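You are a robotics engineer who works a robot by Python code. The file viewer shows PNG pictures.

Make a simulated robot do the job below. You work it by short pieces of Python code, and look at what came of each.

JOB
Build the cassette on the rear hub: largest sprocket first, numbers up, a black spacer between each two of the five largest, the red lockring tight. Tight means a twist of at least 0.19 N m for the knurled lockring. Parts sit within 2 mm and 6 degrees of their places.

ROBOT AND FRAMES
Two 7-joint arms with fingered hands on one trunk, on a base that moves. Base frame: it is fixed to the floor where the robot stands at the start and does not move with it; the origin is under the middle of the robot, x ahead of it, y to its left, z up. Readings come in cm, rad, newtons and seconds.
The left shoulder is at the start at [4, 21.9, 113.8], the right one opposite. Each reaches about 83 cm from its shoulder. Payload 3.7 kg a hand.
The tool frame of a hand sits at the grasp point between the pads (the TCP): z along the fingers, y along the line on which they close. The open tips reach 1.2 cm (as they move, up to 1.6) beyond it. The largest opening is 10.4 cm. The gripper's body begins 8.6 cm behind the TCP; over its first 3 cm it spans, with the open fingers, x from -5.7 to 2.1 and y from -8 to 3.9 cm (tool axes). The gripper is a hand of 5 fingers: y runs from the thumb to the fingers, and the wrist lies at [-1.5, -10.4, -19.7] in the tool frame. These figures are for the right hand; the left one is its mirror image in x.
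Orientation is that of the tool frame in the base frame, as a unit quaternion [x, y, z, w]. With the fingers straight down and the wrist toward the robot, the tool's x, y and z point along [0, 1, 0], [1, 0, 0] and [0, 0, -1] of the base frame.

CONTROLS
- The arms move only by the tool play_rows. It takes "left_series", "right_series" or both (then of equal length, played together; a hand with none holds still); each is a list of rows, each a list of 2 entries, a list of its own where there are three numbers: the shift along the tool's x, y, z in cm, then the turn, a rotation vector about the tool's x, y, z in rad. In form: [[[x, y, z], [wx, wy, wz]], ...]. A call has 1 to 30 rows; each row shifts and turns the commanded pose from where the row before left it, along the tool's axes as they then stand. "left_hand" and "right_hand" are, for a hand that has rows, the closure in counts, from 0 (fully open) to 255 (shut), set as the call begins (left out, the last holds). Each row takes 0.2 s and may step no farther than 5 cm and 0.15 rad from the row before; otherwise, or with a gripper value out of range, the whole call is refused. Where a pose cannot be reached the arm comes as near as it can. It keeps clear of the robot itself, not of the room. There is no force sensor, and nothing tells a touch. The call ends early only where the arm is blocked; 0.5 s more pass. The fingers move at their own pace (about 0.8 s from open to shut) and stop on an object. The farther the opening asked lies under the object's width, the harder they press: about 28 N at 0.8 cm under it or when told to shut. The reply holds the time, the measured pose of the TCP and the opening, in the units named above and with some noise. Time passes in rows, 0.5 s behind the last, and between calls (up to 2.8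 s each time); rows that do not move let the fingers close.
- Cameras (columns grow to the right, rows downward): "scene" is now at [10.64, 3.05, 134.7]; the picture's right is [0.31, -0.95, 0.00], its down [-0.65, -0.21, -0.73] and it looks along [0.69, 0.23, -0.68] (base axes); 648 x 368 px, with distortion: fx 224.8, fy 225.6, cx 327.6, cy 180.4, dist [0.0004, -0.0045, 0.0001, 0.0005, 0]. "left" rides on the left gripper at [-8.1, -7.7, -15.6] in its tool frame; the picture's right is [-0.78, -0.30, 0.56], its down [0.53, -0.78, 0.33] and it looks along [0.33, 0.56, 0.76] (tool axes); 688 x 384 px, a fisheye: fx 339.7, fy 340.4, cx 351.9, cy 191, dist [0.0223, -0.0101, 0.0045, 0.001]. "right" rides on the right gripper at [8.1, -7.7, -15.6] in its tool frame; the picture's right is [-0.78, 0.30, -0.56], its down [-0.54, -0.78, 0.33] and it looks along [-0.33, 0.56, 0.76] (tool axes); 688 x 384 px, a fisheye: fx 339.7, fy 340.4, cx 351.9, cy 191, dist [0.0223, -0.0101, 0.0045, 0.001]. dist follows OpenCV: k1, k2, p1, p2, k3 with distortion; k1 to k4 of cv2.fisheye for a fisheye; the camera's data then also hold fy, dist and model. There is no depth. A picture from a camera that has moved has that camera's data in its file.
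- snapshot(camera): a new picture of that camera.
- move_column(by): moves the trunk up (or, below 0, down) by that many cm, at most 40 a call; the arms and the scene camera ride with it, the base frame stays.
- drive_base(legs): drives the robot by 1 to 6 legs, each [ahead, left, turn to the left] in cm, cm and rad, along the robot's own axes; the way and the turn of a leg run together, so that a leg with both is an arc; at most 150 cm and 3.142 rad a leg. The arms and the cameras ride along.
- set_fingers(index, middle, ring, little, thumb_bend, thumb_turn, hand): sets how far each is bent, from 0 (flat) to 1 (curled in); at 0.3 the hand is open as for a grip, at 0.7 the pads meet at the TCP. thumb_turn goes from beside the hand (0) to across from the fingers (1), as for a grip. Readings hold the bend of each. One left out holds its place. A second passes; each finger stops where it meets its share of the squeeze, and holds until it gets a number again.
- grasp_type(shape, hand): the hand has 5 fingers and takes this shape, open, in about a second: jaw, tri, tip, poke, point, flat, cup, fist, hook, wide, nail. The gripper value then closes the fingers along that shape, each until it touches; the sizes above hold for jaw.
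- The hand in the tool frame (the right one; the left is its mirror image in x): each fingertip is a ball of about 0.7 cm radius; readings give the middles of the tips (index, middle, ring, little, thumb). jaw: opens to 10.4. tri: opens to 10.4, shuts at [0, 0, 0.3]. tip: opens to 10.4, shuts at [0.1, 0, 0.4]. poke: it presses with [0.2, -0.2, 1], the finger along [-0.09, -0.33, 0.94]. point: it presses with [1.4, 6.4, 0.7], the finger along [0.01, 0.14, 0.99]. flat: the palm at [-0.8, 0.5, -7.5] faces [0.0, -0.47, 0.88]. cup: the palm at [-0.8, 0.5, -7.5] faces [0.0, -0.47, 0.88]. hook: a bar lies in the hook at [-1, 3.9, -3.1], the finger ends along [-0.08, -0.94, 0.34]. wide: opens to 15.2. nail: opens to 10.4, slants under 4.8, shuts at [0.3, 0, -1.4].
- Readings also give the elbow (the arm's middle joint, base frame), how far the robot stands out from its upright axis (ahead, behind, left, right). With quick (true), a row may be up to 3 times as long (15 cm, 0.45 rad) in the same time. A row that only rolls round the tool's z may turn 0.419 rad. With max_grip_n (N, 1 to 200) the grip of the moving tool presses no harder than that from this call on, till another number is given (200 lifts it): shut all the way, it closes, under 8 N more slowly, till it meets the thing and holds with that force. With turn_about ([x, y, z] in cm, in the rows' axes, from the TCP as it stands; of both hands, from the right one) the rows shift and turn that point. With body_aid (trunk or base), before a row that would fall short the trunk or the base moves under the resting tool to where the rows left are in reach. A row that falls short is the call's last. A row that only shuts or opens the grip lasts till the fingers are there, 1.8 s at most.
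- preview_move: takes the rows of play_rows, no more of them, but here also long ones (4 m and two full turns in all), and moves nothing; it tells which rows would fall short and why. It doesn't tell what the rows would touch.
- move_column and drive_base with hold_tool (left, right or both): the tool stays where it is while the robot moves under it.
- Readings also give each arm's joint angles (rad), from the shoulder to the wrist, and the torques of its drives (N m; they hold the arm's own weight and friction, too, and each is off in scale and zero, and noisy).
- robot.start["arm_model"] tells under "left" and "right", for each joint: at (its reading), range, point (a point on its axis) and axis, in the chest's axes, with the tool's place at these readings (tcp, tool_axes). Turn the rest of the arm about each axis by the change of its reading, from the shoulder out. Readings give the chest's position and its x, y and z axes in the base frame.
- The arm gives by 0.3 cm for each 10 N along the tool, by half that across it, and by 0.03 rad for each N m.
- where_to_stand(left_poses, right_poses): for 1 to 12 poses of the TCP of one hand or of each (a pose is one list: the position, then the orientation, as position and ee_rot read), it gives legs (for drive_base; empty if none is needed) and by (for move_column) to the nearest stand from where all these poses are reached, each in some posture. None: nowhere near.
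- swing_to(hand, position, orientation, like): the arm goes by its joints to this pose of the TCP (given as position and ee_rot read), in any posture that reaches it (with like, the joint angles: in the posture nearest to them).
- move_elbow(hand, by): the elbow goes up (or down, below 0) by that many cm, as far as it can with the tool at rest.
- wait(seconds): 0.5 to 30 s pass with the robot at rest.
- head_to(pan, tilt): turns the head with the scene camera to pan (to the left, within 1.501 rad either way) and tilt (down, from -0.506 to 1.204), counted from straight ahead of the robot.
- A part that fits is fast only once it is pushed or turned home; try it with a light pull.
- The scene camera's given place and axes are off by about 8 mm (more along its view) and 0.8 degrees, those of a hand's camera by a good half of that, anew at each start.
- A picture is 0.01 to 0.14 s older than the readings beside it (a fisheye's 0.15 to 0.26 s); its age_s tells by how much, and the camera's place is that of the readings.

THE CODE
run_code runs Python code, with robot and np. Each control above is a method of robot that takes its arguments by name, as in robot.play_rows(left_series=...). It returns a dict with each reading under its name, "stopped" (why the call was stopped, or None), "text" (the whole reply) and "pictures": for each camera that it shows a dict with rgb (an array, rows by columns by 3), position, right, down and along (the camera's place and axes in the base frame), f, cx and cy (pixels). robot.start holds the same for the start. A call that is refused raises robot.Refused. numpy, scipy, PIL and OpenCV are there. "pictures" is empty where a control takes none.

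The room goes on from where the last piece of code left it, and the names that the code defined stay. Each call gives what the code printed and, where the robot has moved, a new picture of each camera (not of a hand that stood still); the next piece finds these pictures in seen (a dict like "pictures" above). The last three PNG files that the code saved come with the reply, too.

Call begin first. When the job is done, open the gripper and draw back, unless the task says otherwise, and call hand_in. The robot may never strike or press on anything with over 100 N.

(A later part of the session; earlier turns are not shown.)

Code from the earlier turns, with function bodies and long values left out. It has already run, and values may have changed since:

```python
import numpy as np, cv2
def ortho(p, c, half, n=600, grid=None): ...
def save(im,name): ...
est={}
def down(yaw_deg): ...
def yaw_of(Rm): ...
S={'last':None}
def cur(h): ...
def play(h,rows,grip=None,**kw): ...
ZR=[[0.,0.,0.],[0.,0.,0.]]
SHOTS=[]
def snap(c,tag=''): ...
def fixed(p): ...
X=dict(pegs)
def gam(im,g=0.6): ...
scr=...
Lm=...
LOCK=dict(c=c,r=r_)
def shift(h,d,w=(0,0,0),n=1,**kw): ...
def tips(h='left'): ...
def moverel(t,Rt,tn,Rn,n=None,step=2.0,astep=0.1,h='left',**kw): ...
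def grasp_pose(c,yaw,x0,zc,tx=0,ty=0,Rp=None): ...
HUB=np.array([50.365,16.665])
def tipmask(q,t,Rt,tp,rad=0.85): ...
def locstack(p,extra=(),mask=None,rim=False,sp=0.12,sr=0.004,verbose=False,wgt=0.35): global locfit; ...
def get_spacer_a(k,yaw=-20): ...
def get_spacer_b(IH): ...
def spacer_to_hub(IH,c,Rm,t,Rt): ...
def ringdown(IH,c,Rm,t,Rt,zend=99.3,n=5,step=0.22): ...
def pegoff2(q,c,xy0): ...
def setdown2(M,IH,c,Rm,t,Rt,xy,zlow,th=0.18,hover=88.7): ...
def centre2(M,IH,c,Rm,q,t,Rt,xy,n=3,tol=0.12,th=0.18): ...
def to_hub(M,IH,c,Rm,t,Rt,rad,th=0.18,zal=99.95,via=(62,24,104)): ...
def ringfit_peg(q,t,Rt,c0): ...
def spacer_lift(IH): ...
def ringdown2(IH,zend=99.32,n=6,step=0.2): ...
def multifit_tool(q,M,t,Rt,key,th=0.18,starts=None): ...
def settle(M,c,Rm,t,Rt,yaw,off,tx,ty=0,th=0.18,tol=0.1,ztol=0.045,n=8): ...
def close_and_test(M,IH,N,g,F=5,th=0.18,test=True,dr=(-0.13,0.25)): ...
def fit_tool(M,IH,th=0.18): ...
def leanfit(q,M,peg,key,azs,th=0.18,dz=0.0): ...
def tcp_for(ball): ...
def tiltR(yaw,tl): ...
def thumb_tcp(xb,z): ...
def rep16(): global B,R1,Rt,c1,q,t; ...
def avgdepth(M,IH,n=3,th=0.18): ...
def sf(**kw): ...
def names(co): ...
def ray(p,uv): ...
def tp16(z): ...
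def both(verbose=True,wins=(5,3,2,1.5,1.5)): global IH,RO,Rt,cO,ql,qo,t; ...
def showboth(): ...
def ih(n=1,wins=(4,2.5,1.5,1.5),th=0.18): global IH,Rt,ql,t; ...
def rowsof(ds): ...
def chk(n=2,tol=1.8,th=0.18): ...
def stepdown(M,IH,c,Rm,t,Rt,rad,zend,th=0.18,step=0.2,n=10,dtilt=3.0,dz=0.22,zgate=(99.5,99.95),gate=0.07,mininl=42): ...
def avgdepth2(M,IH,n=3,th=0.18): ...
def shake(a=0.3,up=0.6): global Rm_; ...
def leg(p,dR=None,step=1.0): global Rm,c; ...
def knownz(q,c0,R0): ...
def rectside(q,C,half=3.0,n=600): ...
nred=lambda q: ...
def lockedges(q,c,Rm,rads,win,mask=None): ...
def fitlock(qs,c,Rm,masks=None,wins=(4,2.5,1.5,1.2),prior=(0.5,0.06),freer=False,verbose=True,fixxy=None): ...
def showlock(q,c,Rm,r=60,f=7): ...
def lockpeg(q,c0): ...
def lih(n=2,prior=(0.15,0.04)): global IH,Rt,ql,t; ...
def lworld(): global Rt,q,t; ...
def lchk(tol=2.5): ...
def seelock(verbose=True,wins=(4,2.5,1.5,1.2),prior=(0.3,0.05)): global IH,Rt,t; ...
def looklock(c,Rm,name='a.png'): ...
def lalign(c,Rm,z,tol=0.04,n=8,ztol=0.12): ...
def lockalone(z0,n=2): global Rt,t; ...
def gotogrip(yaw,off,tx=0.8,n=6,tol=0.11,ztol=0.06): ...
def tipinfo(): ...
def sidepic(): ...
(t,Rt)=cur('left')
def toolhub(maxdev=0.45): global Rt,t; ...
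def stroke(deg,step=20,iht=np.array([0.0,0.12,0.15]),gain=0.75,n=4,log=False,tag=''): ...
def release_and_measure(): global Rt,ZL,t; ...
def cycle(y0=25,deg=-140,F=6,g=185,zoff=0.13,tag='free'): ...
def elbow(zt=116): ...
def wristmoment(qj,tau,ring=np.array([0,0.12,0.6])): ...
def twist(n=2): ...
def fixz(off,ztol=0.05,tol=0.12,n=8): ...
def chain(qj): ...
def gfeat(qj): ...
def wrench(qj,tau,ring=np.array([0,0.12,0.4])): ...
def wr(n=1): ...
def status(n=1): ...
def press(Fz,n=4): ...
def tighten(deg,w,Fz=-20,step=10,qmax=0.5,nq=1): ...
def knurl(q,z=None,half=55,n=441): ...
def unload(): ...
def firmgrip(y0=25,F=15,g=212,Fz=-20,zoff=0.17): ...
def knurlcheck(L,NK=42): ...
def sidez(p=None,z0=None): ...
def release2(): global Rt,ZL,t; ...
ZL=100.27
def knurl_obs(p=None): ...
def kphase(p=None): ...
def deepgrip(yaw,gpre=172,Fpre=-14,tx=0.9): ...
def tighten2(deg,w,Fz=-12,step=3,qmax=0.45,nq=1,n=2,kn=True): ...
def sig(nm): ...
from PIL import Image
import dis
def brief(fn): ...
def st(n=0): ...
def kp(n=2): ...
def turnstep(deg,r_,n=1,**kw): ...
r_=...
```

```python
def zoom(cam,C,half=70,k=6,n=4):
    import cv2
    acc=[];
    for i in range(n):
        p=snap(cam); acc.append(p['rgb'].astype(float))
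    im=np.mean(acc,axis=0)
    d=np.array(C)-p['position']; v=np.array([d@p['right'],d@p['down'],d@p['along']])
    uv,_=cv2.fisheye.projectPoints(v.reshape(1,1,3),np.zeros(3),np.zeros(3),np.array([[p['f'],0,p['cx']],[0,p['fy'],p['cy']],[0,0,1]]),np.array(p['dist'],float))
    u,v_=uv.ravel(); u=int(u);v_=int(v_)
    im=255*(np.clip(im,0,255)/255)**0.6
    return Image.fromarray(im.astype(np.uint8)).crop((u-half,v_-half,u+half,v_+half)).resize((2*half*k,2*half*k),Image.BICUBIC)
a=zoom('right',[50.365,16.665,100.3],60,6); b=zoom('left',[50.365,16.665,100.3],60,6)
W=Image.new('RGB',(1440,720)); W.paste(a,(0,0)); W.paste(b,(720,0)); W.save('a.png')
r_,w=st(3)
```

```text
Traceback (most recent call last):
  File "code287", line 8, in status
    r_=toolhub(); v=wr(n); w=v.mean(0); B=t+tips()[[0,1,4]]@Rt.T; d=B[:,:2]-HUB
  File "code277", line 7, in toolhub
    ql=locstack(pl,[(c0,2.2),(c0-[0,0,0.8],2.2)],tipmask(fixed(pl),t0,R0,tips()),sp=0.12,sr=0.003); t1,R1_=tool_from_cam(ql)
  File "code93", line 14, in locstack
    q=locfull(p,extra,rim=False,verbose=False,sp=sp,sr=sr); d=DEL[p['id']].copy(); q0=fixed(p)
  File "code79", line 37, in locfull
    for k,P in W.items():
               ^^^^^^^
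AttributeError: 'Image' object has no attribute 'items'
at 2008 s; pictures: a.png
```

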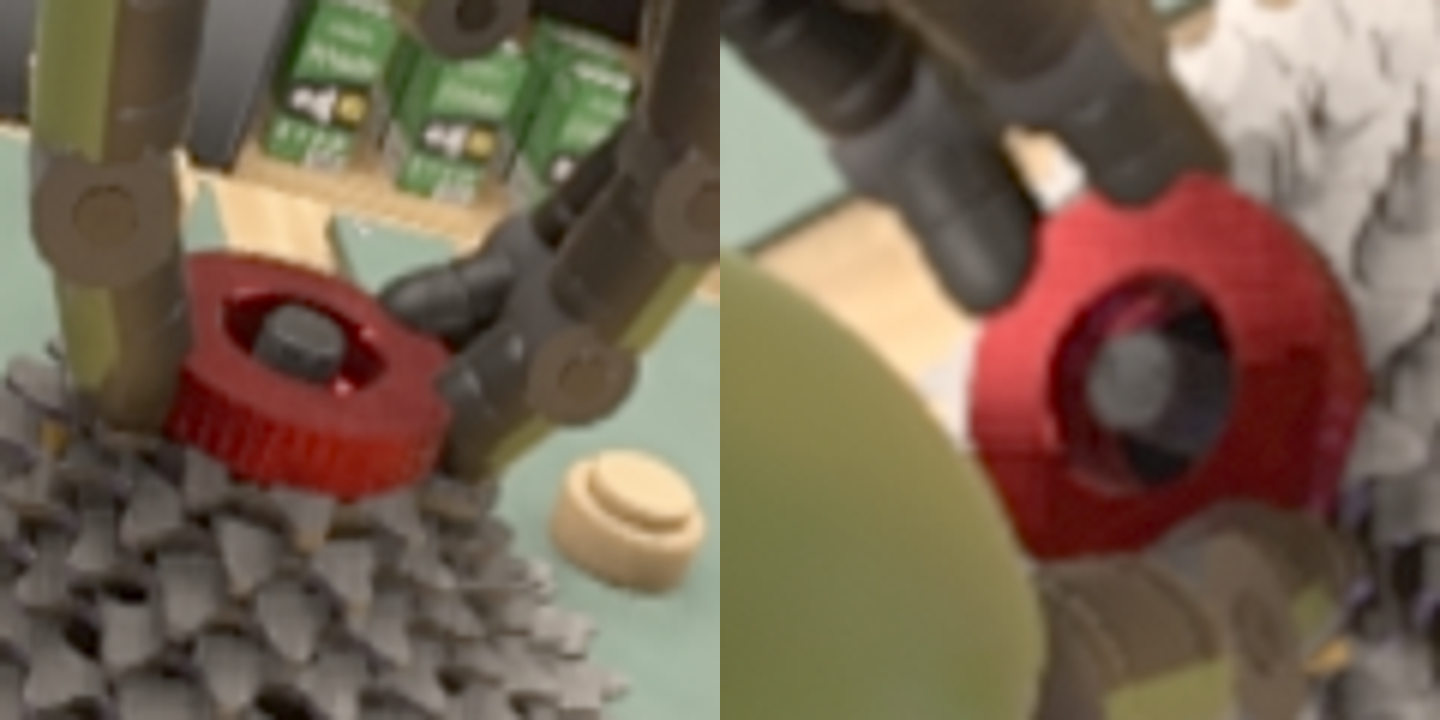

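```python
import linecache, types
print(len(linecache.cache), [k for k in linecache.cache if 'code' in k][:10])
L=linecache.getlines('code79'); print(len(L)); print(''.join(L[:70]))
G=globals()
users={}
def names(co):
    s=set(i.argval for i in dis.get_instructions(co) if i.opname=='LOAD_GLOBAL')
    for c in co.co_consts:
        if isinstance(c,types.CodeType): s|=names(c)
    return s
for k,v in list(G.items()):
    if isinstance(v,types.FunctionType) and v.__code__.co_filename.startswith('code'):
        for n_ in names(v.__code__):
            if n_ in('W','a','b','im','p','zoom','st','kp','sig','brief','acc','L','G','r','w','names'): users.setdefault(n_,[]).append(k)
print(users)
print([(k,len(v)) for k,v in G.items() if isinstance(v,dict)])
```

```text
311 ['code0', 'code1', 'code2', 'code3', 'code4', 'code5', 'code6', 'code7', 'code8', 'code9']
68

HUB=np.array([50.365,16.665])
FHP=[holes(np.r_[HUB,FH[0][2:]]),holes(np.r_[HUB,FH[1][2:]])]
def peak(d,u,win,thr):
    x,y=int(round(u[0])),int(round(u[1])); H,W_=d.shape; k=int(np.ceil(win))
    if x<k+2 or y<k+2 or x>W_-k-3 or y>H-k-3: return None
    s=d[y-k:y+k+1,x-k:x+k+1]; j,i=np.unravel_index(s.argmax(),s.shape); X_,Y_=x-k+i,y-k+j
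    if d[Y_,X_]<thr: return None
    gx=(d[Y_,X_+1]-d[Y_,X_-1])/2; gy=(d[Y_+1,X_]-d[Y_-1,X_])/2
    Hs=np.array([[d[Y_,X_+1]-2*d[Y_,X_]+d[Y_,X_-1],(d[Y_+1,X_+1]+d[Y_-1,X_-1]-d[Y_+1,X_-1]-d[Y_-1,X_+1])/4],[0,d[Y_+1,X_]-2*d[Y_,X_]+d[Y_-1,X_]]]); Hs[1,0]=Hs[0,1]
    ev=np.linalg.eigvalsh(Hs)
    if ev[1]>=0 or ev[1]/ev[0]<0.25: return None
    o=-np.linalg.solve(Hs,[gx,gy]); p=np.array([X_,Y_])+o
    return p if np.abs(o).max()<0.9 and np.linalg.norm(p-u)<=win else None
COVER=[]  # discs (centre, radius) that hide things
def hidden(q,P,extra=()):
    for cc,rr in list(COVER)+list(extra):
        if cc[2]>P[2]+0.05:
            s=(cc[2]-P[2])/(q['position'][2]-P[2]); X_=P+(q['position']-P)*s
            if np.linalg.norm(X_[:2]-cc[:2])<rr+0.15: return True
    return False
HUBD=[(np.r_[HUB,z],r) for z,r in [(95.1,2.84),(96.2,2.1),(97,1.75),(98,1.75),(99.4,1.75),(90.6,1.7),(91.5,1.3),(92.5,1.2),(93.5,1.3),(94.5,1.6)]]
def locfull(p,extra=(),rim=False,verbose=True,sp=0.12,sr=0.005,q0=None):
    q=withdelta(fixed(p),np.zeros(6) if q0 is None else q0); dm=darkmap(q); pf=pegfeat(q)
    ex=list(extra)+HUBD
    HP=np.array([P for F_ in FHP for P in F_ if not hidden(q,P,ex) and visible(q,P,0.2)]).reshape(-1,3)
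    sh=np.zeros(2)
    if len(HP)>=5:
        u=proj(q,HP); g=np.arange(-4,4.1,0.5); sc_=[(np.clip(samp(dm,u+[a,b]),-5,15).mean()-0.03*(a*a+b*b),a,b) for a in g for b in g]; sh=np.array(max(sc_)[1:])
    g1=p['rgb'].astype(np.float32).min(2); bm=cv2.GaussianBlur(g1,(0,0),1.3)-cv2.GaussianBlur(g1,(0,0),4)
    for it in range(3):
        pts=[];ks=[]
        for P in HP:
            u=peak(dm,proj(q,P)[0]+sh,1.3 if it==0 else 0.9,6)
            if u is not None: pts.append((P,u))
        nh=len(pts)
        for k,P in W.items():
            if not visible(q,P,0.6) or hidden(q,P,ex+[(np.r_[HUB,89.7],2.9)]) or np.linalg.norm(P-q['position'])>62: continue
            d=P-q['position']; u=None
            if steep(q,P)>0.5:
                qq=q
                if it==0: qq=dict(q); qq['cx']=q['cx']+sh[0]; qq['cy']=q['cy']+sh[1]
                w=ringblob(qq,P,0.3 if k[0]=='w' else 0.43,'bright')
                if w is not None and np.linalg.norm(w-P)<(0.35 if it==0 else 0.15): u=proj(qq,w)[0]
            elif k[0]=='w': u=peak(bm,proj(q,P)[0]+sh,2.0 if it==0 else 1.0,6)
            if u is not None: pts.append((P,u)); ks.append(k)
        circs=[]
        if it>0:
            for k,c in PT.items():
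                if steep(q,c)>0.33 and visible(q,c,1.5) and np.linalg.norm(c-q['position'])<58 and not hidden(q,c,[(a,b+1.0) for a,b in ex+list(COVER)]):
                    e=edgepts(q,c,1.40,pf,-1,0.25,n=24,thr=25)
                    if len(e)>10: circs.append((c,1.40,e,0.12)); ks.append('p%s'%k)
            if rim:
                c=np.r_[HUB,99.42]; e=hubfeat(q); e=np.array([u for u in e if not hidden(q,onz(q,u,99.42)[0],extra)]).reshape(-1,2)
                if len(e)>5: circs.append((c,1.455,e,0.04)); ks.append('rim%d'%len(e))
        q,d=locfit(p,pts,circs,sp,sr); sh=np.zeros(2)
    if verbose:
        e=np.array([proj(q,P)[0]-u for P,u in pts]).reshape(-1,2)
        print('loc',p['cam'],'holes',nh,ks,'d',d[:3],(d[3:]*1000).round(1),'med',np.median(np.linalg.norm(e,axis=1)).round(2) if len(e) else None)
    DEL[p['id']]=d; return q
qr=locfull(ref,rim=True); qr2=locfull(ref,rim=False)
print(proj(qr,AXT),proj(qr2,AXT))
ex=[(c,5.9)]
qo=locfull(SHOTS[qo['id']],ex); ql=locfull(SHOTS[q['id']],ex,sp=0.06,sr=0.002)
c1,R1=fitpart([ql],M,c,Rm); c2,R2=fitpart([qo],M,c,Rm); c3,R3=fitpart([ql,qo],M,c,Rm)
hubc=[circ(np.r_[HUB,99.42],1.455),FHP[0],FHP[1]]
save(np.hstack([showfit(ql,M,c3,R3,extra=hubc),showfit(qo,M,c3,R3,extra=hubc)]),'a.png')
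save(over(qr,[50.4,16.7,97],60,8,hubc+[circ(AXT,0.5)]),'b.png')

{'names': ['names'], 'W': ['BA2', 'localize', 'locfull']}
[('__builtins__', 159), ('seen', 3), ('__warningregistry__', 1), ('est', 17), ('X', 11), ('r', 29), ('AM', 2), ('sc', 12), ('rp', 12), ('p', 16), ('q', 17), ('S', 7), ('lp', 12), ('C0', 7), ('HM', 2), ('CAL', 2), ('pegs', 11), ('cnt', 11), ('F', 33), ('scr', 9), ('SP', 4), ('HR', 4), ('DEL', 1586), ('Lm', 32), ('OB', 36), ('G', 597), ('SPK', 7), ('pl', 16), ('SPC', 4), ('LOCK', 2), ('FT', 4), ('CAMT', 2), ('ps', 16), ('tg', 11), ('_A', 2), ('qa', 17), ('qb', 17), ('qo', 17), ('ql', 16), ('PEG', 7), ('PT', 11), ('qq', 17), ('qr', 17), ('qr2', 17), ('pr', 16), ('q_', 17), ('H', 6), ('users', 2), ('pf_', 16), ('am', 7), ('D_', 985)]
at 2008 s; pictures: none, as the robot has not moved
```

```python
import re
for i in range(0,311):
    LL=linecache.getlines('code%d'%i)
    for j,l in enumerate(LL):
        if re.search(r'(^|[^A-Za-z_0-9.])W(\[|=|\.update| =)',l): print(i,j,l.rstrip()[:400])
print(scr); print(X); print(est)
import gc
for o in gc.get_objects():
    if isinstance(o,dict) and 3<len(o)<40:
        ks=list(o.keys())
        if all(isinstance(k,str) for k in ks) and any(re.fullmatch(r'w\w{1,2}',k) for k in ks) and all(isinstance(v,np.ndarray) for v in o.values()): print('cand',o)
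```

```text
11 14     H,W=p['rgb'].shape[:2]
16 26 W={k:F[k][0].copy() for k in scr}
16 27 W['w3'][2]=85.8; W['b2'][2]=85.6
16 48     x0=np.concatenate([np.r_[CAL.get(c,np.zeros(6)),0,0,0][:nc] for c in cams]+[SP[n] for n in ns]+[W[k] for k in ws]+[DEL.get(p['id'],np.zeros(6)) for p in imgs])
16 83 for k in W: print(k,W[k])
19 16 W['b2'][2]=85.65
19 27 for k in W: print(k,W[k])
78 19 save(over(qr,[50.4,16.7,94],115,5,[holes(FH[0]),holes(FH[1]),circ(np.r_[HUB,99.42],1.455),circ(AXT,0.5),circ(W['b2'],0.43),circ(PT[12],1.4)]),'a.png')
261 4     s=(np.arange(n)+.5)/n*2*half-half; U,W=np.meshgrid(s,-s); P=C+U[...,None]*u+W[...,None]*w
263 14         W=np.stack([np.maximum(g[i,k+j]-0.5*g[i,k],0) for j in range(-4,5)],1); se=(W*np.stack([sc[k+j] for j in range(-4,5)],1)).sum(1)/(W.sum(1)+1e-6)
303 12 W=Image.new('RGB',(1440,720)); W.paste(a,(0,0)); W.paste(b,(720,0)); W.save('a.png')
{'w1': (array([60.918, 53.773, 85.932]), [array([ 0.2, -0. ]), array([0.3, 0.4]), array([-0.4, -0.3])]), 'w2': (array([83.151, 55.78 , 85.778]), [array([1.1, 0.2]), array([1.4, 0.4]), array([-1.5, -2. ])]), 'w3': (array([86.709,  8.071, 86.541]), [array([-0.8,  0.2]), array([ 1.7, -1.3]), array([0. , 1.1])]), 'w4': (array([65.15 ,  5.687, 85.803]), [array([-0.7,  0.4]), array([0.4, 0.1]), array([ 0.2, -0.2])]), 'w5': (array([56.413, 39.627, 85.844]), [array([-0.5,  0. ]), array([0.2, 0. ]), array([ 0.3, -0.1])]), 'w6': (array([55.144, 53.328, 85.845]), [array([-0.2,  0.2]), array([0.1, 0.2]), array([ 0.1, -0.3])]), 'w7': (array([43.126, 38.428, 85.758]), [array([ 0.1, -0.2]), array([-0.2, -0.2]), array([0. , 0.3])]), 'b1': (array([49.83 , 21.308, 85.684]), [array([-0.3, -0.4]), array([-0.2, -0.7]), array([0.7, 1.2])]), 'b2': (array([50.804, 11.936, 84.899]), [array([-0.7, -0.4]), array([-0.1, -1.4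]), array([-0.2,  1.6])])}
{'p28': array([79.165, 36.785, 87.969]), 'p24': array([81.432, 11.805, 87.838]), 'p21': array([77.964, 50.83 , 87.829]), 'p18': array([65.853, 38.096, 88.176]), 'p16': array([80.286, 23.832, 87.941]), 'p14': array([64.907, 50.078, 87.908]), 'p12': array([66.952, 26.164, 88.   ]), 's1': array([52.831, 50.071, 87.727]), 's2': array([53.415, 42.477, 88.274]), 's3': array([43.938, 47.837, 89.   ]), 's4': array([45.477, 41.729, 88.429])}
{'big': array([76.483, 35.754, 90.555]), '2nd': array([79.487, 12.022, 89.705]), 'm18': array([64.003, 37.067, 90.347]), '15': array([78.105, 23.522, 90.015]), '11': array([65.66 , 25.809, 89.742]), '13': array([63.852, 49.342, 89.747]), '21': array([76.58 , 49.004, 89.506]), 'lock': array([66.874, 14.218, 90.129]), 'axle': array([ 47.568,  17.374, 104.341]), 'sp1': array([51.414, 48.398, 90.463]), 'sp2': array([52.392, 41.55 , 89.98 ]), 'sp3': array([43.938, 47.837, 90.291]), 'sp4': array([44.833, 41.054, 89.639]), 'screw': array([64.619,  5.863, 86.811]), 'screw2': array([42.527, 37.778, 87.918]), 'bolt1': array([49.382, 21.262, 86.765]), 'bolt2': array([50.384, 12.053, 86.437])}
at 2008 s; pictures: none, as the robot has not moved
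```

```python
W={k:np.array(v[0]) for k,v in Lm.items() if k[0] in 'wb'}
print(W)
r_,w=st(3); print(kp(3))
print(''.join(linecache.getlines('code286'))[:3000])
```

```text
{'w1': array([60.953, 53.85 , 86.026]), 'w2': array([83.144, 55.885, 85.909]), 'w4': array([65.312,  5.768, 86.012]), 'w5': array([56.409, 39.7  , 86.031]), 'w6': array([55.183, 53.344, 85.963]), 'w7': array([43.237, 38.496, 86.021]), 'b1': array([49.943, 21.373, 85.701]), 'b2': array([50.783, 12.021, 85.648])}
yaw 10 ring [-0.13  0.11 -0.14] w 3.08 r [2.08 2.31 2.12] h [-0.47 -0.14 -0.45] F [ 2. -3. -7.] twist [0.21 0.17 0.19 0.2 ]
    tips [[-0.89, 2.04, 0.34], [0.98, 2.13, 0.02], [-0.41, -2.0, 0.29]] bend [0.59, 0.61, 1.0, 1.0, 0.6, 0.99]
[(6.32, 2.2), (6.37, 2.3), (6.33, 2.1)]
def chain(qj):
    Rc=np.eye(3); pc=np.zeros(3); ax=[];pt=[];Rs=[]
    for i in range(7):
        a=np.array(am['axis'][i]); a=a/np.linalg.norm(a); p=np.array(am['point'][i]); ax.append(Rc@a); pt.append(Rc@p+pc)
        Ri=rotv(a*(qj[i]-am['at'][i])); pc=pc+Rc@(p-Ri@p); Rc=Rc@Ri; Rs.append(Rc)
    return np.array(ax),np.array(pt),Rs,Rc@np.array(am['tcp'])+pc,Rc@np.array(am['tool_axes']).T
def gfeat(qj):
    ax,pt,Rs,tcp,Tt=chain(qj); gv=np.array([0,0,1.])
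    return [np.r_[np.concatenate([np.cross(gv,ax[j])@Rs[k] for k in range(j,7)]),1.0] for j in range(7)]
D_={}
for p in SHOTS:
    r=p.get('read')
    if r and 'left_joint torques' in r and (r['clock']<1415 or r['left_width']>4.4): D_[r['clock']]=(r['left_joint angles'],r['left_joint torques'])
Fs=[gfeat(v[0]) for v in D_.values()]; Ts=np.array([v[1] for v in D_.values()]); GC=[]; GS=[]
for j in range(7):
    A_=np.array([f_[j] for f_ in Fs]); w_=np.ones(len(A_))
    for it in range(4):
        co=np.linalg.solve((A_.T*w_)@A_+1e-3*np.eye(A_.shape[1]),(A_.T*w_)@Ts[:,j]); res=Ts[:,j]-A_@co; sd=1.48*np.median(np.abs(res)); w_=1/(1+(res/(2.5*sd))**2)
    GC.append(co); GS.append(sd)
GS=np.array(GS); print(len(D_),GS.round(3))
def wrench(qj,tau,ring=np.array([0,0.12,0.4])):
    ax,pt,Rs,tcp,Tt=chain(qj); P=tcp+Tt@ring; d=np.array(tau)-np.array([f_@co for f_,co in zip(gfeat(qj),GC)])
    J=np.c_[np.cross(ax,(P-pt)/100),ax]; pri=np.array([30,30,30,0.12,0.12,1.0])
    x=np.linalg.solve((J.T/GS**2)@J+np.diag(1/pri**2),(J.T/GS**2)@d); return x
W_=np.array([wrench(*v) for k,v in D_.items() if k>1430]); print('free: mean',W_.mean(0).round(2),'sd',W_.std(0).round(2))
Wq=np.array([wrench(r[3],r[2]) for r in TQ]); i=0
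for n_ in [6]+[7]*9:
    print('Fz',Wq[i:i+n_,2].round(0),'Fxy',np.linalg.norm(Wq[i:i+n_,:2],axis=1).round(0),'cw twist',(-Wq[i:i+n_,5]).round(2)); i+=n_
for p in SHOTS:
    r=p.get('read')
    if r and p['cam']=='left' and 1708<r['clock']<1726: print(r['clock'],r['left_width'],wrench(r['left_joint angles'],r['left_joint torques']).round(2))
at 2017 s; pictures: scene
```

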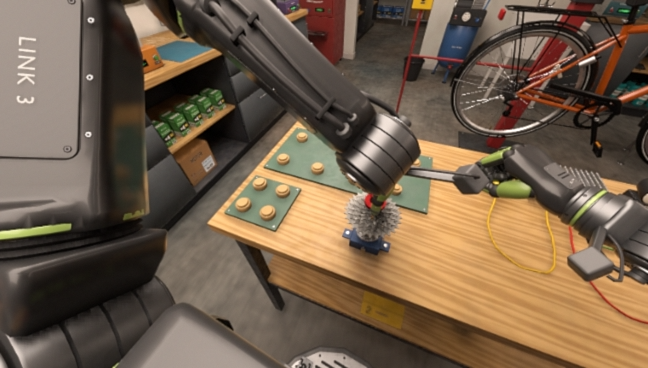

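```python
play('left',[ZR]*4,150,max_grip_n=12); st(0)
shift('left',[0,0,0.5],n=1); shift('left',[0,0,1.0],n=2)
print('sidez',sidez(),kp(2))
def edgegrip(yaw,g,Fz,F=28,tx=0.9):
    c0=np.r_[HUB,ZL]; _,Rg=grasp_pose(c0,yaw,0,0,tx,0,None); toolhub()
    moverel(t,Rt,c0-Rg@[0,0.05,1.9],Rg,step=0.8,astep=0.14); play('left',[ZR]*4,g,max_grip_n=F); fixz(np.array([0,0.05,1.5]),ztol=0.25,tol=0.1,n=4)
    for i in range(14):
        r_=Rt.T@(c0-t); exy=np.clip((Rt@np.r_[r_[:2]-[0,0.05],0])[:2]*0.5,-0.1,0.1)
        shift('left',np.r_[exy,-0.25],n=1); r_,w=status(0)
        if w[2]<Fz or r_[2]<0.25: break
    return st(1)
r_,w=edgegrip(25,195,-18)
```

```text
yaw 10 ring [0.11 0.04 0.04] w 3.79 r [2.67 2.63 2.45] h [-0.22 -0.31 -0.39] F [  1.   2. -11.] twist [0.06]
    tips [[-0.9, 2.51, 0.31], [0.8, 2.58, 0.4], [0.03, -2.41, 0.38]] bend [0.56, 0.56, 0.97, 0.98, 0.56, 1.0]
sidez 100.28649904645557 [(6.13, 2.1), (6.09, 2.1)]
ring in hand [0.04 0.1  1.64] it 2
yaw 25 ring [0.01 0.01 1.43] w 2.22 r [2.04 2.03 2.05] h [1.03 1.09 1.15] F [ 0.  0. -0.] twist [0.01]
yaw 25 ring [-0.05  0.02  1.29] w 2.22 r [2.01 2.05 2.05] h [0.89 0.95 1.01] F [ 0. -0. -1.] twist [-0.02]
yaw 25 ring [-0.06  0.02  1.17] w 2.25 r [2.01 2.06 2.05] h [0.76 0.82 0.88] F [-2. -0. -5.] twist [-0.05]
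yaw 25 ring [-0.03  0.01  1.09] w 2.47 r [2.03 2.12 2.05] h [0.69 0.78 0.79] F [ 0. -3. -9.] twist [-0.08]
yaw 25 ring [-0.03 -0.05  1.01] w 2.68 r [2.09 2.01 2.09] h [0.71 0.8  0.69] F [ -0.  -4. -13.] twist [-0.05]
yaw 25 ring [0.04 0.07 0.95] w 2.41 r [2.03 1.6  1.87] h [0.62 0.83 0.68] F [ -1.  -2. -15.] twist [0.14]
yaw 25 ring [0.04 0.1  0.97] w 2.48 r [2.   1.73 1.9 ] h [0.63 0.81 0.7 ] F [ -0.  -3. -20.] twist [0.07]
yaw 25 ring [0.04 0.1  0.96] w 2.56 r [1.89 1.73 1.9 ] h [0.58 0.9  0.69] F [ -1.  -3. -20.] twist [ 0.07 -0.03]
    tips [[-0.92, 1.74, 0.42], [0.94, 1.6, 0.1], [0.18, -1.78, 0.22]] bend [0.61, 0.65, 1.0, 1.0, 0.6, 1.0]
at 2034 s; pictures: scene, left
```

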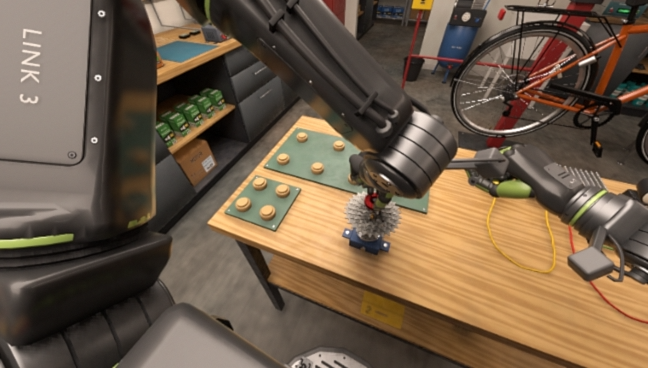

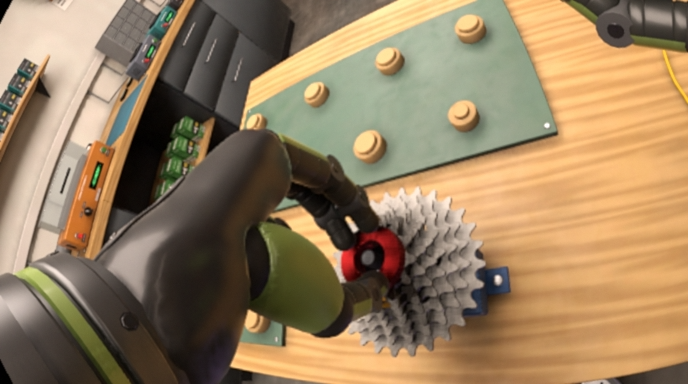

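```python
shift('left',[0,0,0.6],n=1); shift('left',[0,0,1.0],n=2); play('left',[ZR]*3,130)
print(sidez(),kp(2))
last=None
for p in SHOTS:
    r=p.get('read')
    if r and p['cam']=='left' and 1400<r['clock']<1935 and r['left_width']<4.3:
        T=np.array(r['left_fingertips'])[[0,1,4]]
        key=(round(r['left_width'],1),)
        if last is None or r['clock']-last>9:
            print(r['clock'],r['left_shape'],r['left_width'],r['left_position'][2],T.round(2).tolist()); last=r['clock']
print(LOCK)
```

```text
100.28383197210788 [(6.19, 2.1), (6.13, 2.0)]
1400.7 tri 3.66 89.98 [[-0.86, 2.46, 0.38], [0.86, 2.41, 0.2], [0.03, -2.52, 0.32]]
1410.0 tri 3.61 100.84 [[-0.86, 2.46, 0.38], [0.78, 2.54, 0.37], [0.03, -2.52, 0.32]]
1420.8 tri 2.44 100.66 [[-0.93, 2.13, 0.39], [0.85, 2.12, 0.36], [0.1, -2.33, 0.44]]
1442.0 tri 3.59 100.74 [[-0.87, 2.49, 0.43], [0.77, 2.63, 0.33], [0.02, -2.34, 0.3]]
1453.6 tri 2.84 100.57 [[-1.08, 2.16, 0.38], [0.92, 2.02, 0.38], [-0.04, -2.09, 0.31]]
1467.5 tri 3.44 100.81 [[-0.95, 2.42, 0.4], [0.95, 2.48, 0.43], [0.18, -2.51, 0.31]]
1478.5 tri 2.72 100.7 [[-0.94, 1.89, 0.35], [0.82, 2.11, 0.39], [0.03, -2.04, 0.28]]
1488.2 tri 3.53 100.9 [[-0.79, 2.6, 0.32], [0.8, 2.46, 0.39], [-0.1, -2.32, 0.24]]
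1505.2 tri 3.52 100.71 [[-0.93, 2.43, 0.51], [0.98, 2.44, 0.39], [-0.04, -2.53, 0.25]]
1527.0 tri 3.39 100.73 [[-0.96, 2.44, 0.38], [0.82, 2.35, 0.43], [0.03, -2.46, 0.2]]
1553.8 tri 2.71 100.66 [[-0.9, 2.1, 0.44], [0.76, 1.99, 0.38], [0.0, -2.31, 0.32]]
1573.6 tri 3.3 100.66 [[-0.95, 2.25, 0.39], [0.91, 2.24, 0.4], [-0.02, -2.49, 0.34]]
1594.0 tri 2.91 100.65 [[-0.88, 2.18, 0.39], [0.99, 2.19, 0.45], [0.02, -2.27, 0.19]]
1603.2 tri 2.73 100.56 [[-0.86, 2.0, 0.44], [0.87, 2.01, 0.41], [-0.01, -2.41, 0.29]]
1614.4 tri 3.61 100.72 [[-0.9, 2.49, 0.44], [0.97, 2.5, 0.32], [-0.03, -2.54, 0.3]]
1633.7 tri 3.2 100.67 [[-1.03, 2.2, 0.41], [0.92, 2.19, 0.37], [-0.02, -2.2, 0.18]]
1643.4 tri 2.82 100.68 [[-0.97, 2.16, 0.38], [0.99, 2.25, 0.39], [0.03, -2.38, 0.22]]
1657.1 tri 2.89 100.66 [[-1.07, 2.09, 0.47], [0.99, 2.18, 0.42], [-0.03, -2.37, 0.33]]
1667.0 tri 2.84 100.56 [[-0.97, 2.33, 0.5], [0.85, 2.27, 0.38], [-0.01, -2.38, 0.38]]
1680.5 tri 3.11 100.64 [[-0.96, 2.15, 0.36], [0.89, 2.19, 0.43], [0.12, -2.25, 0.25]]
1690.0 tri 2.63 100.64 [[-0.99, 1.93, 0.49], [1.02, 2.21, 0.41], [0.01, -2.52, 0.41]]
1709.5 tri 2.16 101.31 [[-1.0, 1.94, 0.49], [0.88, 2.19, 0.57], [0.14, -1.73, 0.14]]
1720.4 tri 2.89 100.67 [[-1.05, 2.02, 0.42], [0.92, 2.23, 0.44], [0.06, -2.07, 0.18]]
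1735.0 tri 2.57 100.73 [[-0.87, 1.91, 0.38], [0.94, 2.24, 0.35], [0.01, -2.22, 0.32]]
1744.7 tri 2.63 100.78 [[-0.91, 1.9, 0.39], [0.83, 2.2, 0.55], [-0.01, -2.25, 0.34]]
1754.5 tri 2.78 100.73 [[-0.92, 1.89, 0.37], [0.86, 2.25, 0.37], [0.01, -2.22, 0.33]]
1763.8 tri 2.96 100.83 [[-0.84, 1.99, 0.38], [0.91, 2.19, 0.48], [-0.02, -2.14, 0.18]]
1773.3 tri 2.97 100.65 [[-0.83, 2.04, 0.35], [0.92, 2.24, 0.48], [0.04, -2.24, 0.18]]
1785.6 tri 2.82 100.81 [[-0.93, 1.74, 0.4], [0.89, 2.2, 0.42], [0.01, -2.17, 0.34]]
1795.2 tri 2.43 100.86 [[-0.86, 1.77, 0.45], [0.89, 2.2, 0.42], [0.03, -2.08, 0.31]]
1805.4 tri 2.44 100.79 [[-0.88, 1.72, 0.36], [0.89, 2.2, 0.42], [-0.03, -2.05, 0.34]]
1823.2 tri 2.99 100.79 [[-0.91, 1.91, 0.36], [0.9, 2.28, 0.36], [0.0, -2.11, 0.21]]
1833.4 tri 2.94 100.82 [[-0.9, 1.65, 0.27], [0.78, 2.2, 0.39], [-0.09, -2.17, 0.16]]
1843.9 tri 2.93 100.83 [[-0.85, 1.74, 0.27], [0.85, 2.21, 0.29], [-0.02, -1.97, 0.33]]
1856.2 tri 1.66 101.98 [[-0.8, 1.54, 0.37], [0.9, 1.6, 0.37], [0.01, -1.77, 0.25]]
1865.4 tri 2.85 101.19 [[-0.93, 1.97, 0.38], [0.85, 1.91, 0.35], [0.06, -2.21, 0.26]]
1874.8 tri 3.31 100.67 [[-0.76, 2.19, 0.36], [0.92, 2.46, 0.41], [0.04, -2.43, 0.28]]
1885.2 tri 3.87 102.05 [[-0.86, 2.68, 0.48], [0.86, 2.65, 0.43], [-0.02, -2.65, 0.29]]
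1894.4 tri 4.12 100.11 [[-0.88, 2.89, 0.41], [0.91, 2.83, 0.4], [-0.04, -2.68, 0.3]]
1903.9 tri 3.28 101.42 [[-0.8, 2.35, 0.36], [0.83, 2.42, 0.42], [0.01, -2.39, 0.34]]
1914.2 tri 2.75 100.17 [[-0.95, 2.15, 0.44], [0.9, 1.72, 0.07], [0.41, -2.07, 0.36]]
1923.9 tri 2.69 100.11 [[-0.85, 2.09, 0.34], [0.87, 1.68, 0.02], [0.65, -1.88, 0.22]]
{'c': array([68.182, 14.263, 88.621]), 'r': np.float64(1.9857365432384073)}
at 2037 s; pictures: scene, left
```

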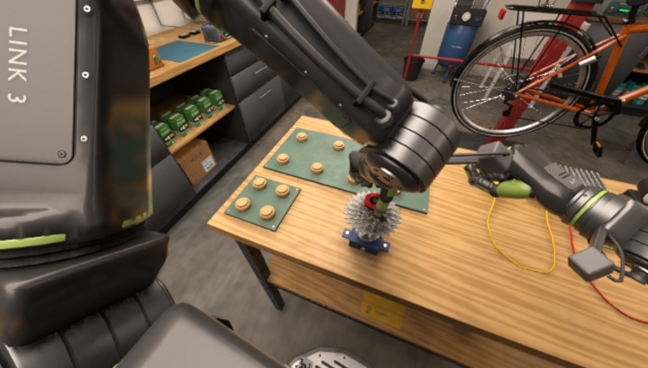

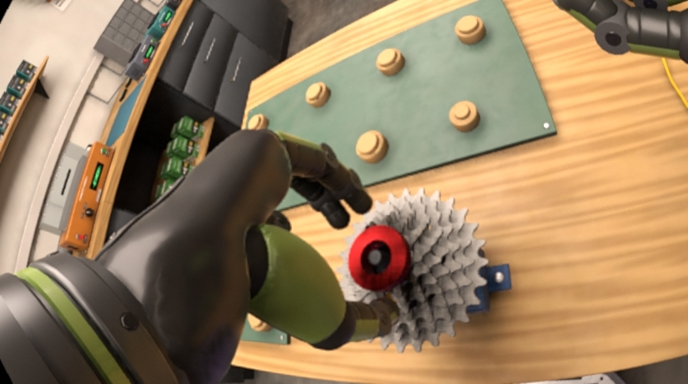

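```python
r_,w=deepgrip(24,172,-8,0.9)
play('left',[ZR]*4,200,max_grip_n=8); r_,w=st(0)
play('left',[ZR]*3,200,max_grip_n=12); r_,w=st(0)
for i in range(3):
    if w[2]>-4: break
    shift('left',[0,0,0.13],n=1); r_,w=st(0)
print(kp(2))
```

```text
ring in hand [0.06 0.01 1.3 ] it 2
yaw 24 ring [-0.05 -0.06  0.09] w 3.40 r [2.58 2.65 2.5 ] h [-0.46 -0.16 -0.3 ] F [ -1.  -0. -10.] twist [-0.05]
yaw 24 ring [-0.21  0.04  0.17] w 3.50 r [2.54 2.41 2.41] h [-0.15 -0.13 -0.07] F [  2.  -2. -11.] twist [0.01]
    tips [[-0.84, 2.5, 0.37], [0.87, 2.19, 0.34], [0.02, -2.36, 0.18]] bend [0.57, 0.6, 1.0, 1.0, 0.56, 1.0]
yaw 24 ring [-0.04  0.06 -0.05] w 3.27 r [2.27 2.21 2.16] h [-0.32 -0.17 -0.2 ] F [ 2.  2. -7.] twist [-0.06]
    tips [[-1.0, 2.11, 0.32], [0.91, 2.05, 0.16], [-0.04, -2.11, 0.1]] bend [0.6, 0.61, 1.0, 1.0, 0.58, 1.0]
yaw 24 ring [-0.05  0.14 -0.18] w 3.08 r [2.1  2.04 2.16] h [-0.51 -0.44 -0.4 ] F [-1.  1. -3.] twist [-0.1]
    tips [[-0.88, 2.06, 0.35], [0.93, 1.93, 0.28], [-0.03, -2.02, 0.21]] bend [0.6, 0.6, 1.0, 1.0, 0.58, 1.0]
[(6.55, 2.3), (6.65, 2.2)]
at 2063 s; pictures: scene, left
```

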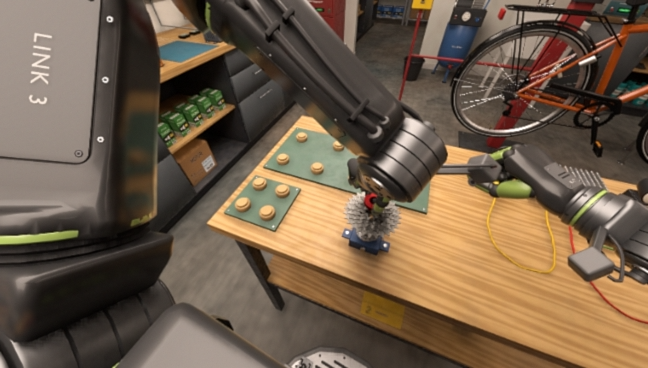

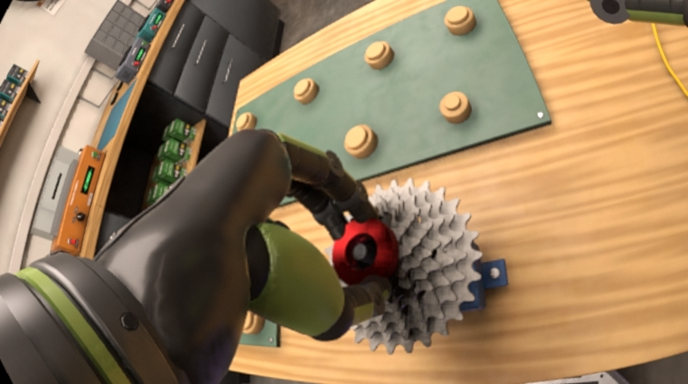

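```python
def tw(deg,nstep,r_,w,n=1,xt=-0.05,Fz=-2,k=True,qmax=0.6):
    for i in range(nstep):
        ax=Rt.T@np.array([0,0,-1.0])
        d=np.r_[np.clip((r_[:2]-[xt,0.1])*0.3,-0.08,0.08),-np.clip((Fz-w[2])*0.015,-0.08,0.08)]
        rows=[[list(map(float,d/n)),list(map(float,ax*np.radians(deg)/n))]]*n
        r=play('left',rows,turn_about=[float(r_[0]),float(r_[1]),float(r_[2])])
        w0=wr(0)[0]
        r_,w=status(1); T=tips()[[0,1,4]]
        print('    thumb x %.2f'%T[2,0],'fy',T[:,1].round(2),'k',kp(1) if k and yaw_of(Rt)>-50 else '')
        if r['stopped'] or abs(r_[0])>0.45 or np.linalg.norm(w[:2])>18 or abs(T[2,0])>0.9 or -w[5]>qmax or S['last']['left_width']<2.0: print('stop'); break
    return r_,w
r_,w=tw(5,6,r_,w)
```

```text
yaw 19 ring [-0.04  0.2  -0.13] w 2.90 r [2.18 2.1  2.23] h [-0.47 -0.44 -0.44] F [-0.  1. -5.] twist [0.12 0.08]
    thumb x -0.12 fy [ 2.2   2.08 -2.03] k [(6.23, 1.9)]
yaw 14 ring [-0.11  0.17 -0.1 ] w 2.85 r [2.2  2.07 2.16] h [-0.38 -0.33 -0.42] F [-1.  2. -3.] twist [0.15 0.24]
    thumb x -0.27 fy [ 2.23  1.97 -1.99] k [(5.84, 2.3)]
yaw 10 ring [-0.17  0.13 -0.16] w 2.81 r [2.22 2.13 2.14] h [-0.53 -0.51 -0.47] F [-1. -1. -1.] twist [0.11 0.2 ]
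    thumb x -0.41 fy [ 2.23  1.98 -1.99] k [(5.73, 2.1)]
yaw 4 ring [-0.1   0.01 -0.15] w 2.80 r [2.09 2.41 1.92] h [-0.55 -0.59 -0.47] F [-2.  4. -1.] twist [ 0.09 -0.13]
    thumb x -0.36 fy [ 1.97  2.2  -1.89] k [(5.93, 2.0)]
yaw -1 ring [ 0.31  0.2  -0.09] w 2.92 r [2.19 2.12 2.28] h [-0.33 -0.4  -0.34] F [ 0.  6. -2.] twist [0.01 0.01]
    thumb x -0.43 fy [ 1.97  2.23 -1.96] k [(6.05, 2.3)]
yaw -6 ring [ 0.22  0.16 -0.08] w 2.94 r [2.19 2.13 2.21] h [-0.36 -0.28 -0.26] F [ 3.  5. -3.] twist [0.1 0.2]
    thumb x -0.71 fy [ 2.02  2.15 -1.85] k [(5.95, 1.9)]
at 2093 s; pictures: scene, left
```

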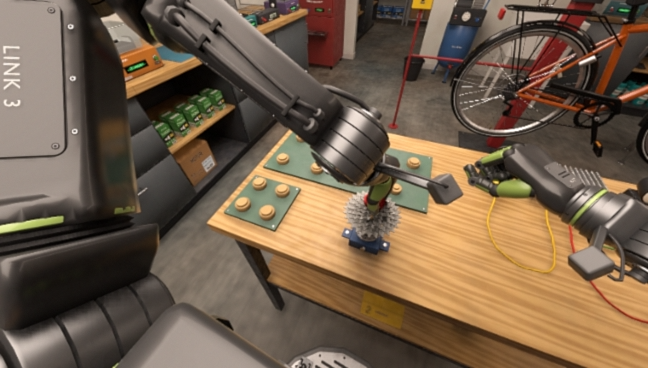

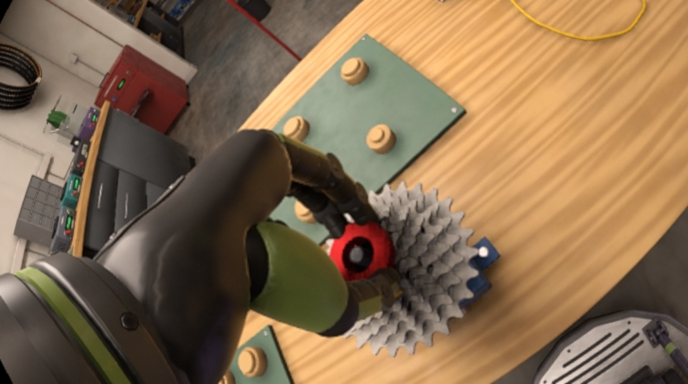

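```python
def letgo():
    play('left',[ZR]*4,140,max_grip_n=15); shift('left',[0,0,0.6],n=2); shift('left',[0,0,1.0],n=2)
def home(yaw=24):
    t_,R_=cur('left'); moverel(t_,R_,t_,down(yaw),astep=0.15)
def phase(n=4):
    v=np.array([kphase() for i in range(n)]); P=360/46
    z=(v[:,1]*np.exp(2j*np.pi*v[:,0]/P)).mean(); return round(float(np.angle(z)*P/2/np.pi%P),2),round(float(abs(z)),1)
def grip2(yaw=24,F=12,g=200):
    r_,w=deepgrip(yaw,172,-8,0.9)
    play('left',[ZR]*4,g,max_grip_n=8)
    play('left',[ZR]*6,g,max_grip_n=F); r_,w=st(0)
    for i in range(3):
        d=np.r_[np.clip((r_[:2]-[0.0,0.12])*0.6,-0.15,0.15),-np.clip((-3-w[2])*0.025,-0.13,0.13)]
        if np.linalg.norm(d)<0.07: break
        play('left',[[list(map(float,d)),[0,0,0]]]); r_,w=st(0)
    return r_,w
def fast(r_,rate,n):
    ax=Rt.T@np.array([0,0,-1.0])
    r=play('left',[[[0,0,0],list(map(float,ax*rate))]]*n,turn_about=[0.,0.12,0.],**({'quick':True} if rate>0.149 else {}))
    v=wr(3); print('stopped',r['stopped'],'twist',(-v[:,5]).round(2),'F',v[0,:3].round(0),'thumb x',r['left_fingertips'][4][0],'w',r['left_width'])
    return st(0)
letgo(); home(); print('phase',phase(),'z',sidez())
r_,w=grip2(); print('phase',phase())
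r_,w=fast(r_,0.145,5); print('phase',phase())
```

```text
phase (5.69, 2.3) z 100.2824394034092
ring in hand [0.05 0.04 1.25] it 2
yaw 24 ring [0.02 0.06 0.07] w 3.40 r [2.51 2.46 2.64] h [-0.4  -0.17 -0.27] F [ -1.  -2. -14.] twist [-0.1]
yaw 24 ring [ 0.11  0.16 -0.21] w 3.33 r [2.05 2.07 2.22] h [-0.5  -0.37 -0.42] F [-0.  1. -6.] twist [0.03]
    tips [[-0.92, 1.93, 0.29], [1.0, 2.03, 0.16], [0.11, -2.06, 0.2]] bend [0.61, 0.6, 1.0, 1.0, 0.57, 1.0]
yaw 24 ring [ 0.02  0.19 -0.17] w 3.09 r [2.19 2.13 2.17] h [-0.41 -0.43 -0.39] F [-0.  3. -4.] twist [-0.01]
    tips [[-0.94, 2.15, 0.25], [0.9, 2.13, 0.27], [-0.07, -1.98, 0.21]] bend [0.6, 0.6, 1.0, 1.0, 0.58, 1.0]
phase (6.34, 2.1)
stopped None twist [ 0.06 -0.16 -0.16 -0.14] F [-0.  7. -5.] thumb x -0.96 w 3.01
yaw -18 ring [ 0.56  0.21 -0.21] w 3.00 r [2.16 2.07 2.18] h [-0.48 -0.42 -0.39] F [ 2. 13. -1.] twist [-0.14]
    tips [[-0.85, 1.84, 0.3], [0.91, 2.24, 0.26], [-0.79, -1.5, 0.14]] bend [0.63, 0.58, 1.0, 1.0, 0.61, 0.97]
phase (5.81, 1.6)
at 2149 s; pictures: scene, left
```

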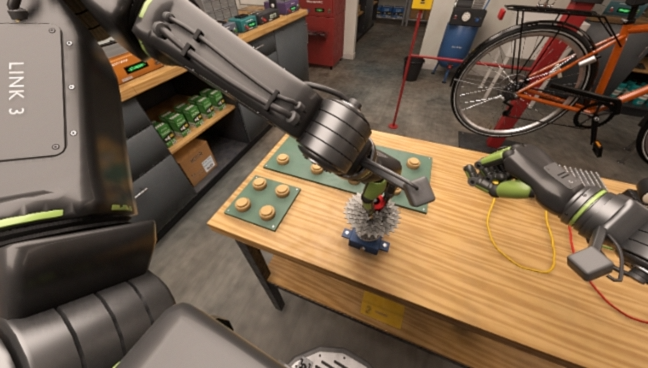

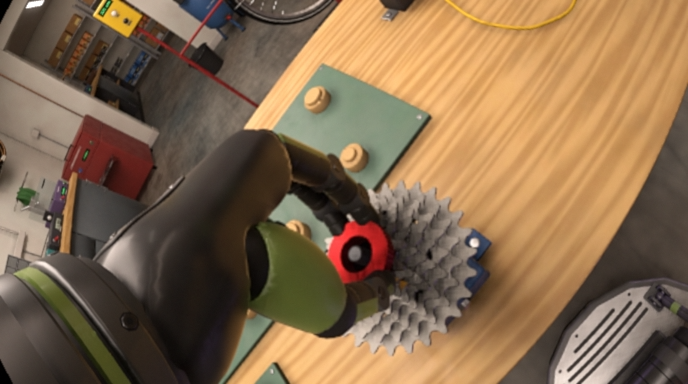

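```python
play('left',[ZR]*4,150,max_grip_n=10); st(0)
play('left',[ZR]*3,125); st(0)
shift('left',[0,0,0.6],n=2); shift('left',[0,0,1.0],n=2); home(); print('phase',phase(),'z',sidez())
def src(fn):
    LL=linecache.getlines(fn.__code__.co_filename); i=fn.__code__.co_firstlineno-1; j=i+1
    while j<len(LL) and LL[j][:1] in ' \t': j+=1
    print(''.join(LL[i:j]))
for fn in (firmgrip,kphase,play,shift,sidez): src(fn)
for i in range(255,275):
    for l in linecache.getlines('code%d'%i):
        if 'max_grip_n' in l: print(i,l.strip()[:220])
```

```text
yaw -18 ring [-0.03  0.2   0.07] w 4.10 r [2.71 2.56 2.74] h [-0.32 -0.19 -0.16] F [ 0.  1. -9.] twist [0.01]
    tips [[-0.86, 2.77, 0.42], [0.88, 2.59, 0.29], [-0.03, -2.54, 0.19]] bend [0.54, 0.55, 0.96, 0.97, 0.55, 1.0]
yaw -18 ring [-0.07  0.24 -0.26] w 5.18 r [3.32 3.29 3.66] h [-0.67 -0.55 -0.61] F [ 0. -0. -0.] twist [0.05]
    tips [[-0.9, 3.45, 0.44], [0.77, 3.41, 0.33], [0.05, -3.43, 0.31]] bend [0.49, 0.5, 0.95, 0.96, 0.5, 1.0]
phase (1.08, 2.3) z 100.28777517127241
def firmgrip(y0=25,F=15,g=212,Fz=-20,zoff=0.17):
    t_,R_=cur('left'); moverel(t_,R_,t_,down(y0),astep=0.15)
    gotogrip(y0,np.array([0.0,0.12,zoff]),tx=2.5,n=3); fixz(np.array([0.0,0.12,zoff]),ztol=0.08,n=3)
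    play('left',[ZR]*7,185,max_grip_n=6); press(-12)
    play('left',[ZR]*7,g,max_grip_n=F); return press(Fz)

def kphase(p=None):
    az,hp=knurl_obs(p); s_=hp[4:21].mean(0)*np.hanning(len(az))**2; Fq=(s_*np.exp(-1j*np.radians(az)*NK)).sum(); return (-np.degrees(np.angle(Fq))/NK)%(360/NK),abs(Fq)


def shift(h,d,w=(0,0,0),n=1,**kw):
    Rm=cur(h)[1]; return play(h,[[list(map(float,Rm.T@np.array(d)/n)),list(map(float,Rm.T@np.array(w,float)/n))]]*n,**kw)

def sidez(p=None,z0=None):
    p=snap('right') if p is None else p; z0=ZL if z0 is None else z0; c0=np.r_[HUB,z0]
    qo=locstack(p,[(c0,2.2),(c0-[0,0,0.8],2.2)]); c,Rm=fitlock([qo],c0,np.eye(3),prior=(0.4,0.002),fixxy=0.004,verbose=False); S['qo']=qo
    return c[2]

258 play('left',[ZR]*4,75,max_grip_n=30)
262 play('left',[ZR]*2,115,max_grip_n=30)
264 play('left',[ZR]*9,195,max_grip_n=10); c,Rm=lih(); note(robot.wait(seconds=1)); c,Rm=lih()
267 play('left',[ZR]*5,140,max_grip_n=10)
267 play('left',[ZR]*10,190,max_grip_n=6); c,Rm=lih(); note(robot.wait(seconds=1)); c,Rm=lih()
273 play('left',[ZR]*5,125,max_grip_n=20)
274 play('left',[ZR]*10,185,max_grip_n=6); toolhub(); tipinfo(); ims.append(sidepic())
at 2159 s; pictures: scene, left
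```

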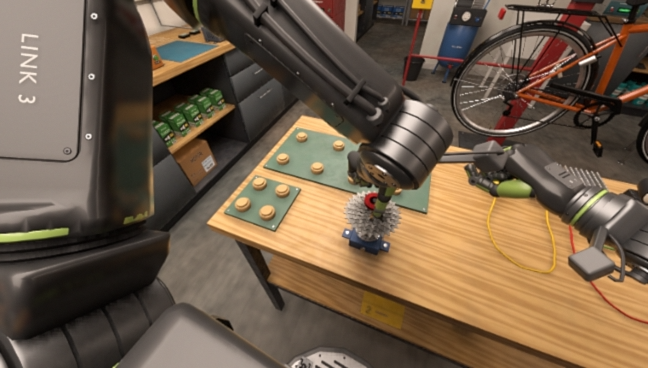

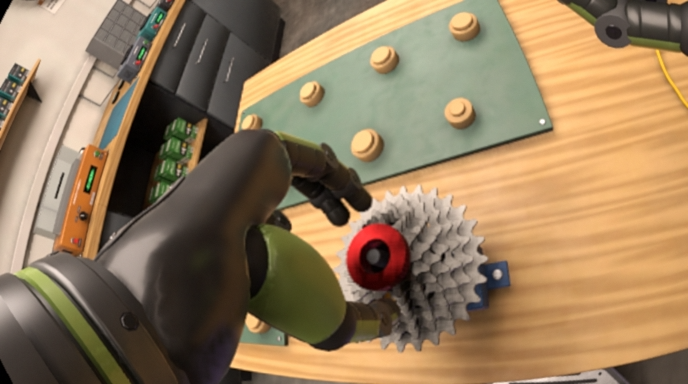

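```python
src(ortho); src(knurl_obs); src(sidepic)
def ringtop(n=6,half=2.4,N=700,z=None):
    acc=[]
    for i in range(n):
        toolhub(); acc.append(ortho(S['ql'],np.r_[HUB,ZL if z is None else z],half,N).astype(float))
    return np.mean(acc,axis=0)
im1=ringtop()
save((255*(im1/255)**0.55).astype(np.uint8),'a.png')
print([phase(3) for i in range(3)],[round(sidez(),3) for i in range(5)])
```

```text
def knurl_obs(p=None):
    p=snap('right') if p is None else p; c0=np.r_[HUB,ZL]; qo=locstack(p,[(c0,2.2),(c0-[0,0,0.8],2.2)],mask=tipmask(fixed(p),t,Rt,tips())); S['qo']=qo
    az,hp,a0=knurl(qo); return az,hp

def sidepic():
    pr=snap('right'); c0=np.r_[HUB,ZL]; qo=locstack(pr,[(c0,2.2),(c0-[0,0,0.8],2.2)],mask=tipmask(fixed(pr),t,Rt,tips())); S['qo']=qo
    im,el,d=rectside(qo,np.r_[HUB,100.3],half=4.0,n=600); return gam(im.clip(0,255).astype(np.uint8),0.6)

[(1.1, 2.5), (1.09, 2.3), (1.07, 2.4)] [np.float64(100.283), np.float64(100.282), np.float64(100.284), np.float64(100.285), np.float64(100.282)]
at 2159 s; pictures: a.png
```

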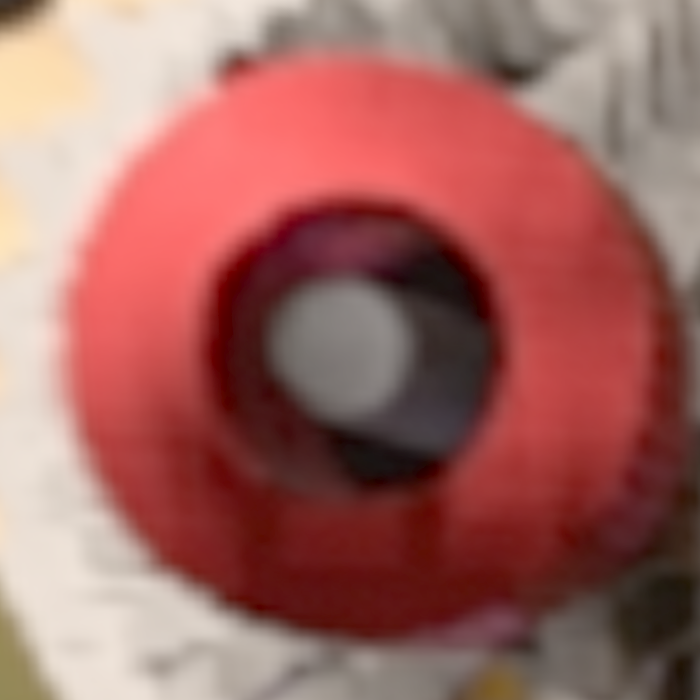

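```python
home(20); toolhub()
def sidev(C,half=5.0,n=700,k=3):
    acc=[]
    for i in range(k):
        pr=snap('right'); c0=np.r_[HUB,ZL]; qo=locstack(pr,[(c0,2.2),(c0-[0,0,0.8],2.2)],mask=tipmask(fixed(pr),t,Rt,tips())); S['qo']=qo
        acc.append(rectside(qo,np.array(C,float),half=half,n=n)[0].astype(float))
    return gam(np.mean(acc,axis=0).clip(0,255).astype(np.uint8),0.55)
ims=[]
for g in (172,90):
    play('left',[ZR]*4,g); toolhub(); print(g,tips().round(2).tolist(),S['last']['left_bend']); ims.append(sidev(np.r_[HUB,102.5],5.5))
save(np.hstack(ims),'a.png'); print(t,S['qo']['position'])
```

```text
172 [[-0.87, 2.33, 0.38], [0.81, 2.27, 0.32], [2.52, -0.7, -5.65], [3.56, -0.8, -6.2], [-0.06, -2.54, 0.29]] [0.57, 0.58, 0.95, 0.96, 0.58, 1.0]
90 [[-0.95, 4.03, 0.44], [0.83, 4.15, 0.38], [2.51, -0.68, -5.54], [3.56, -0.8, -6.2], [0.04, -4.22, 0.32]] [0.44, 0.44, 0.95, 0.96, 0.44, 0.99]
[ 50.12   16.752 101.504] [ 44.403  -5.471 111.164]
at 2162 s; pictures: scene, left, a.png
```

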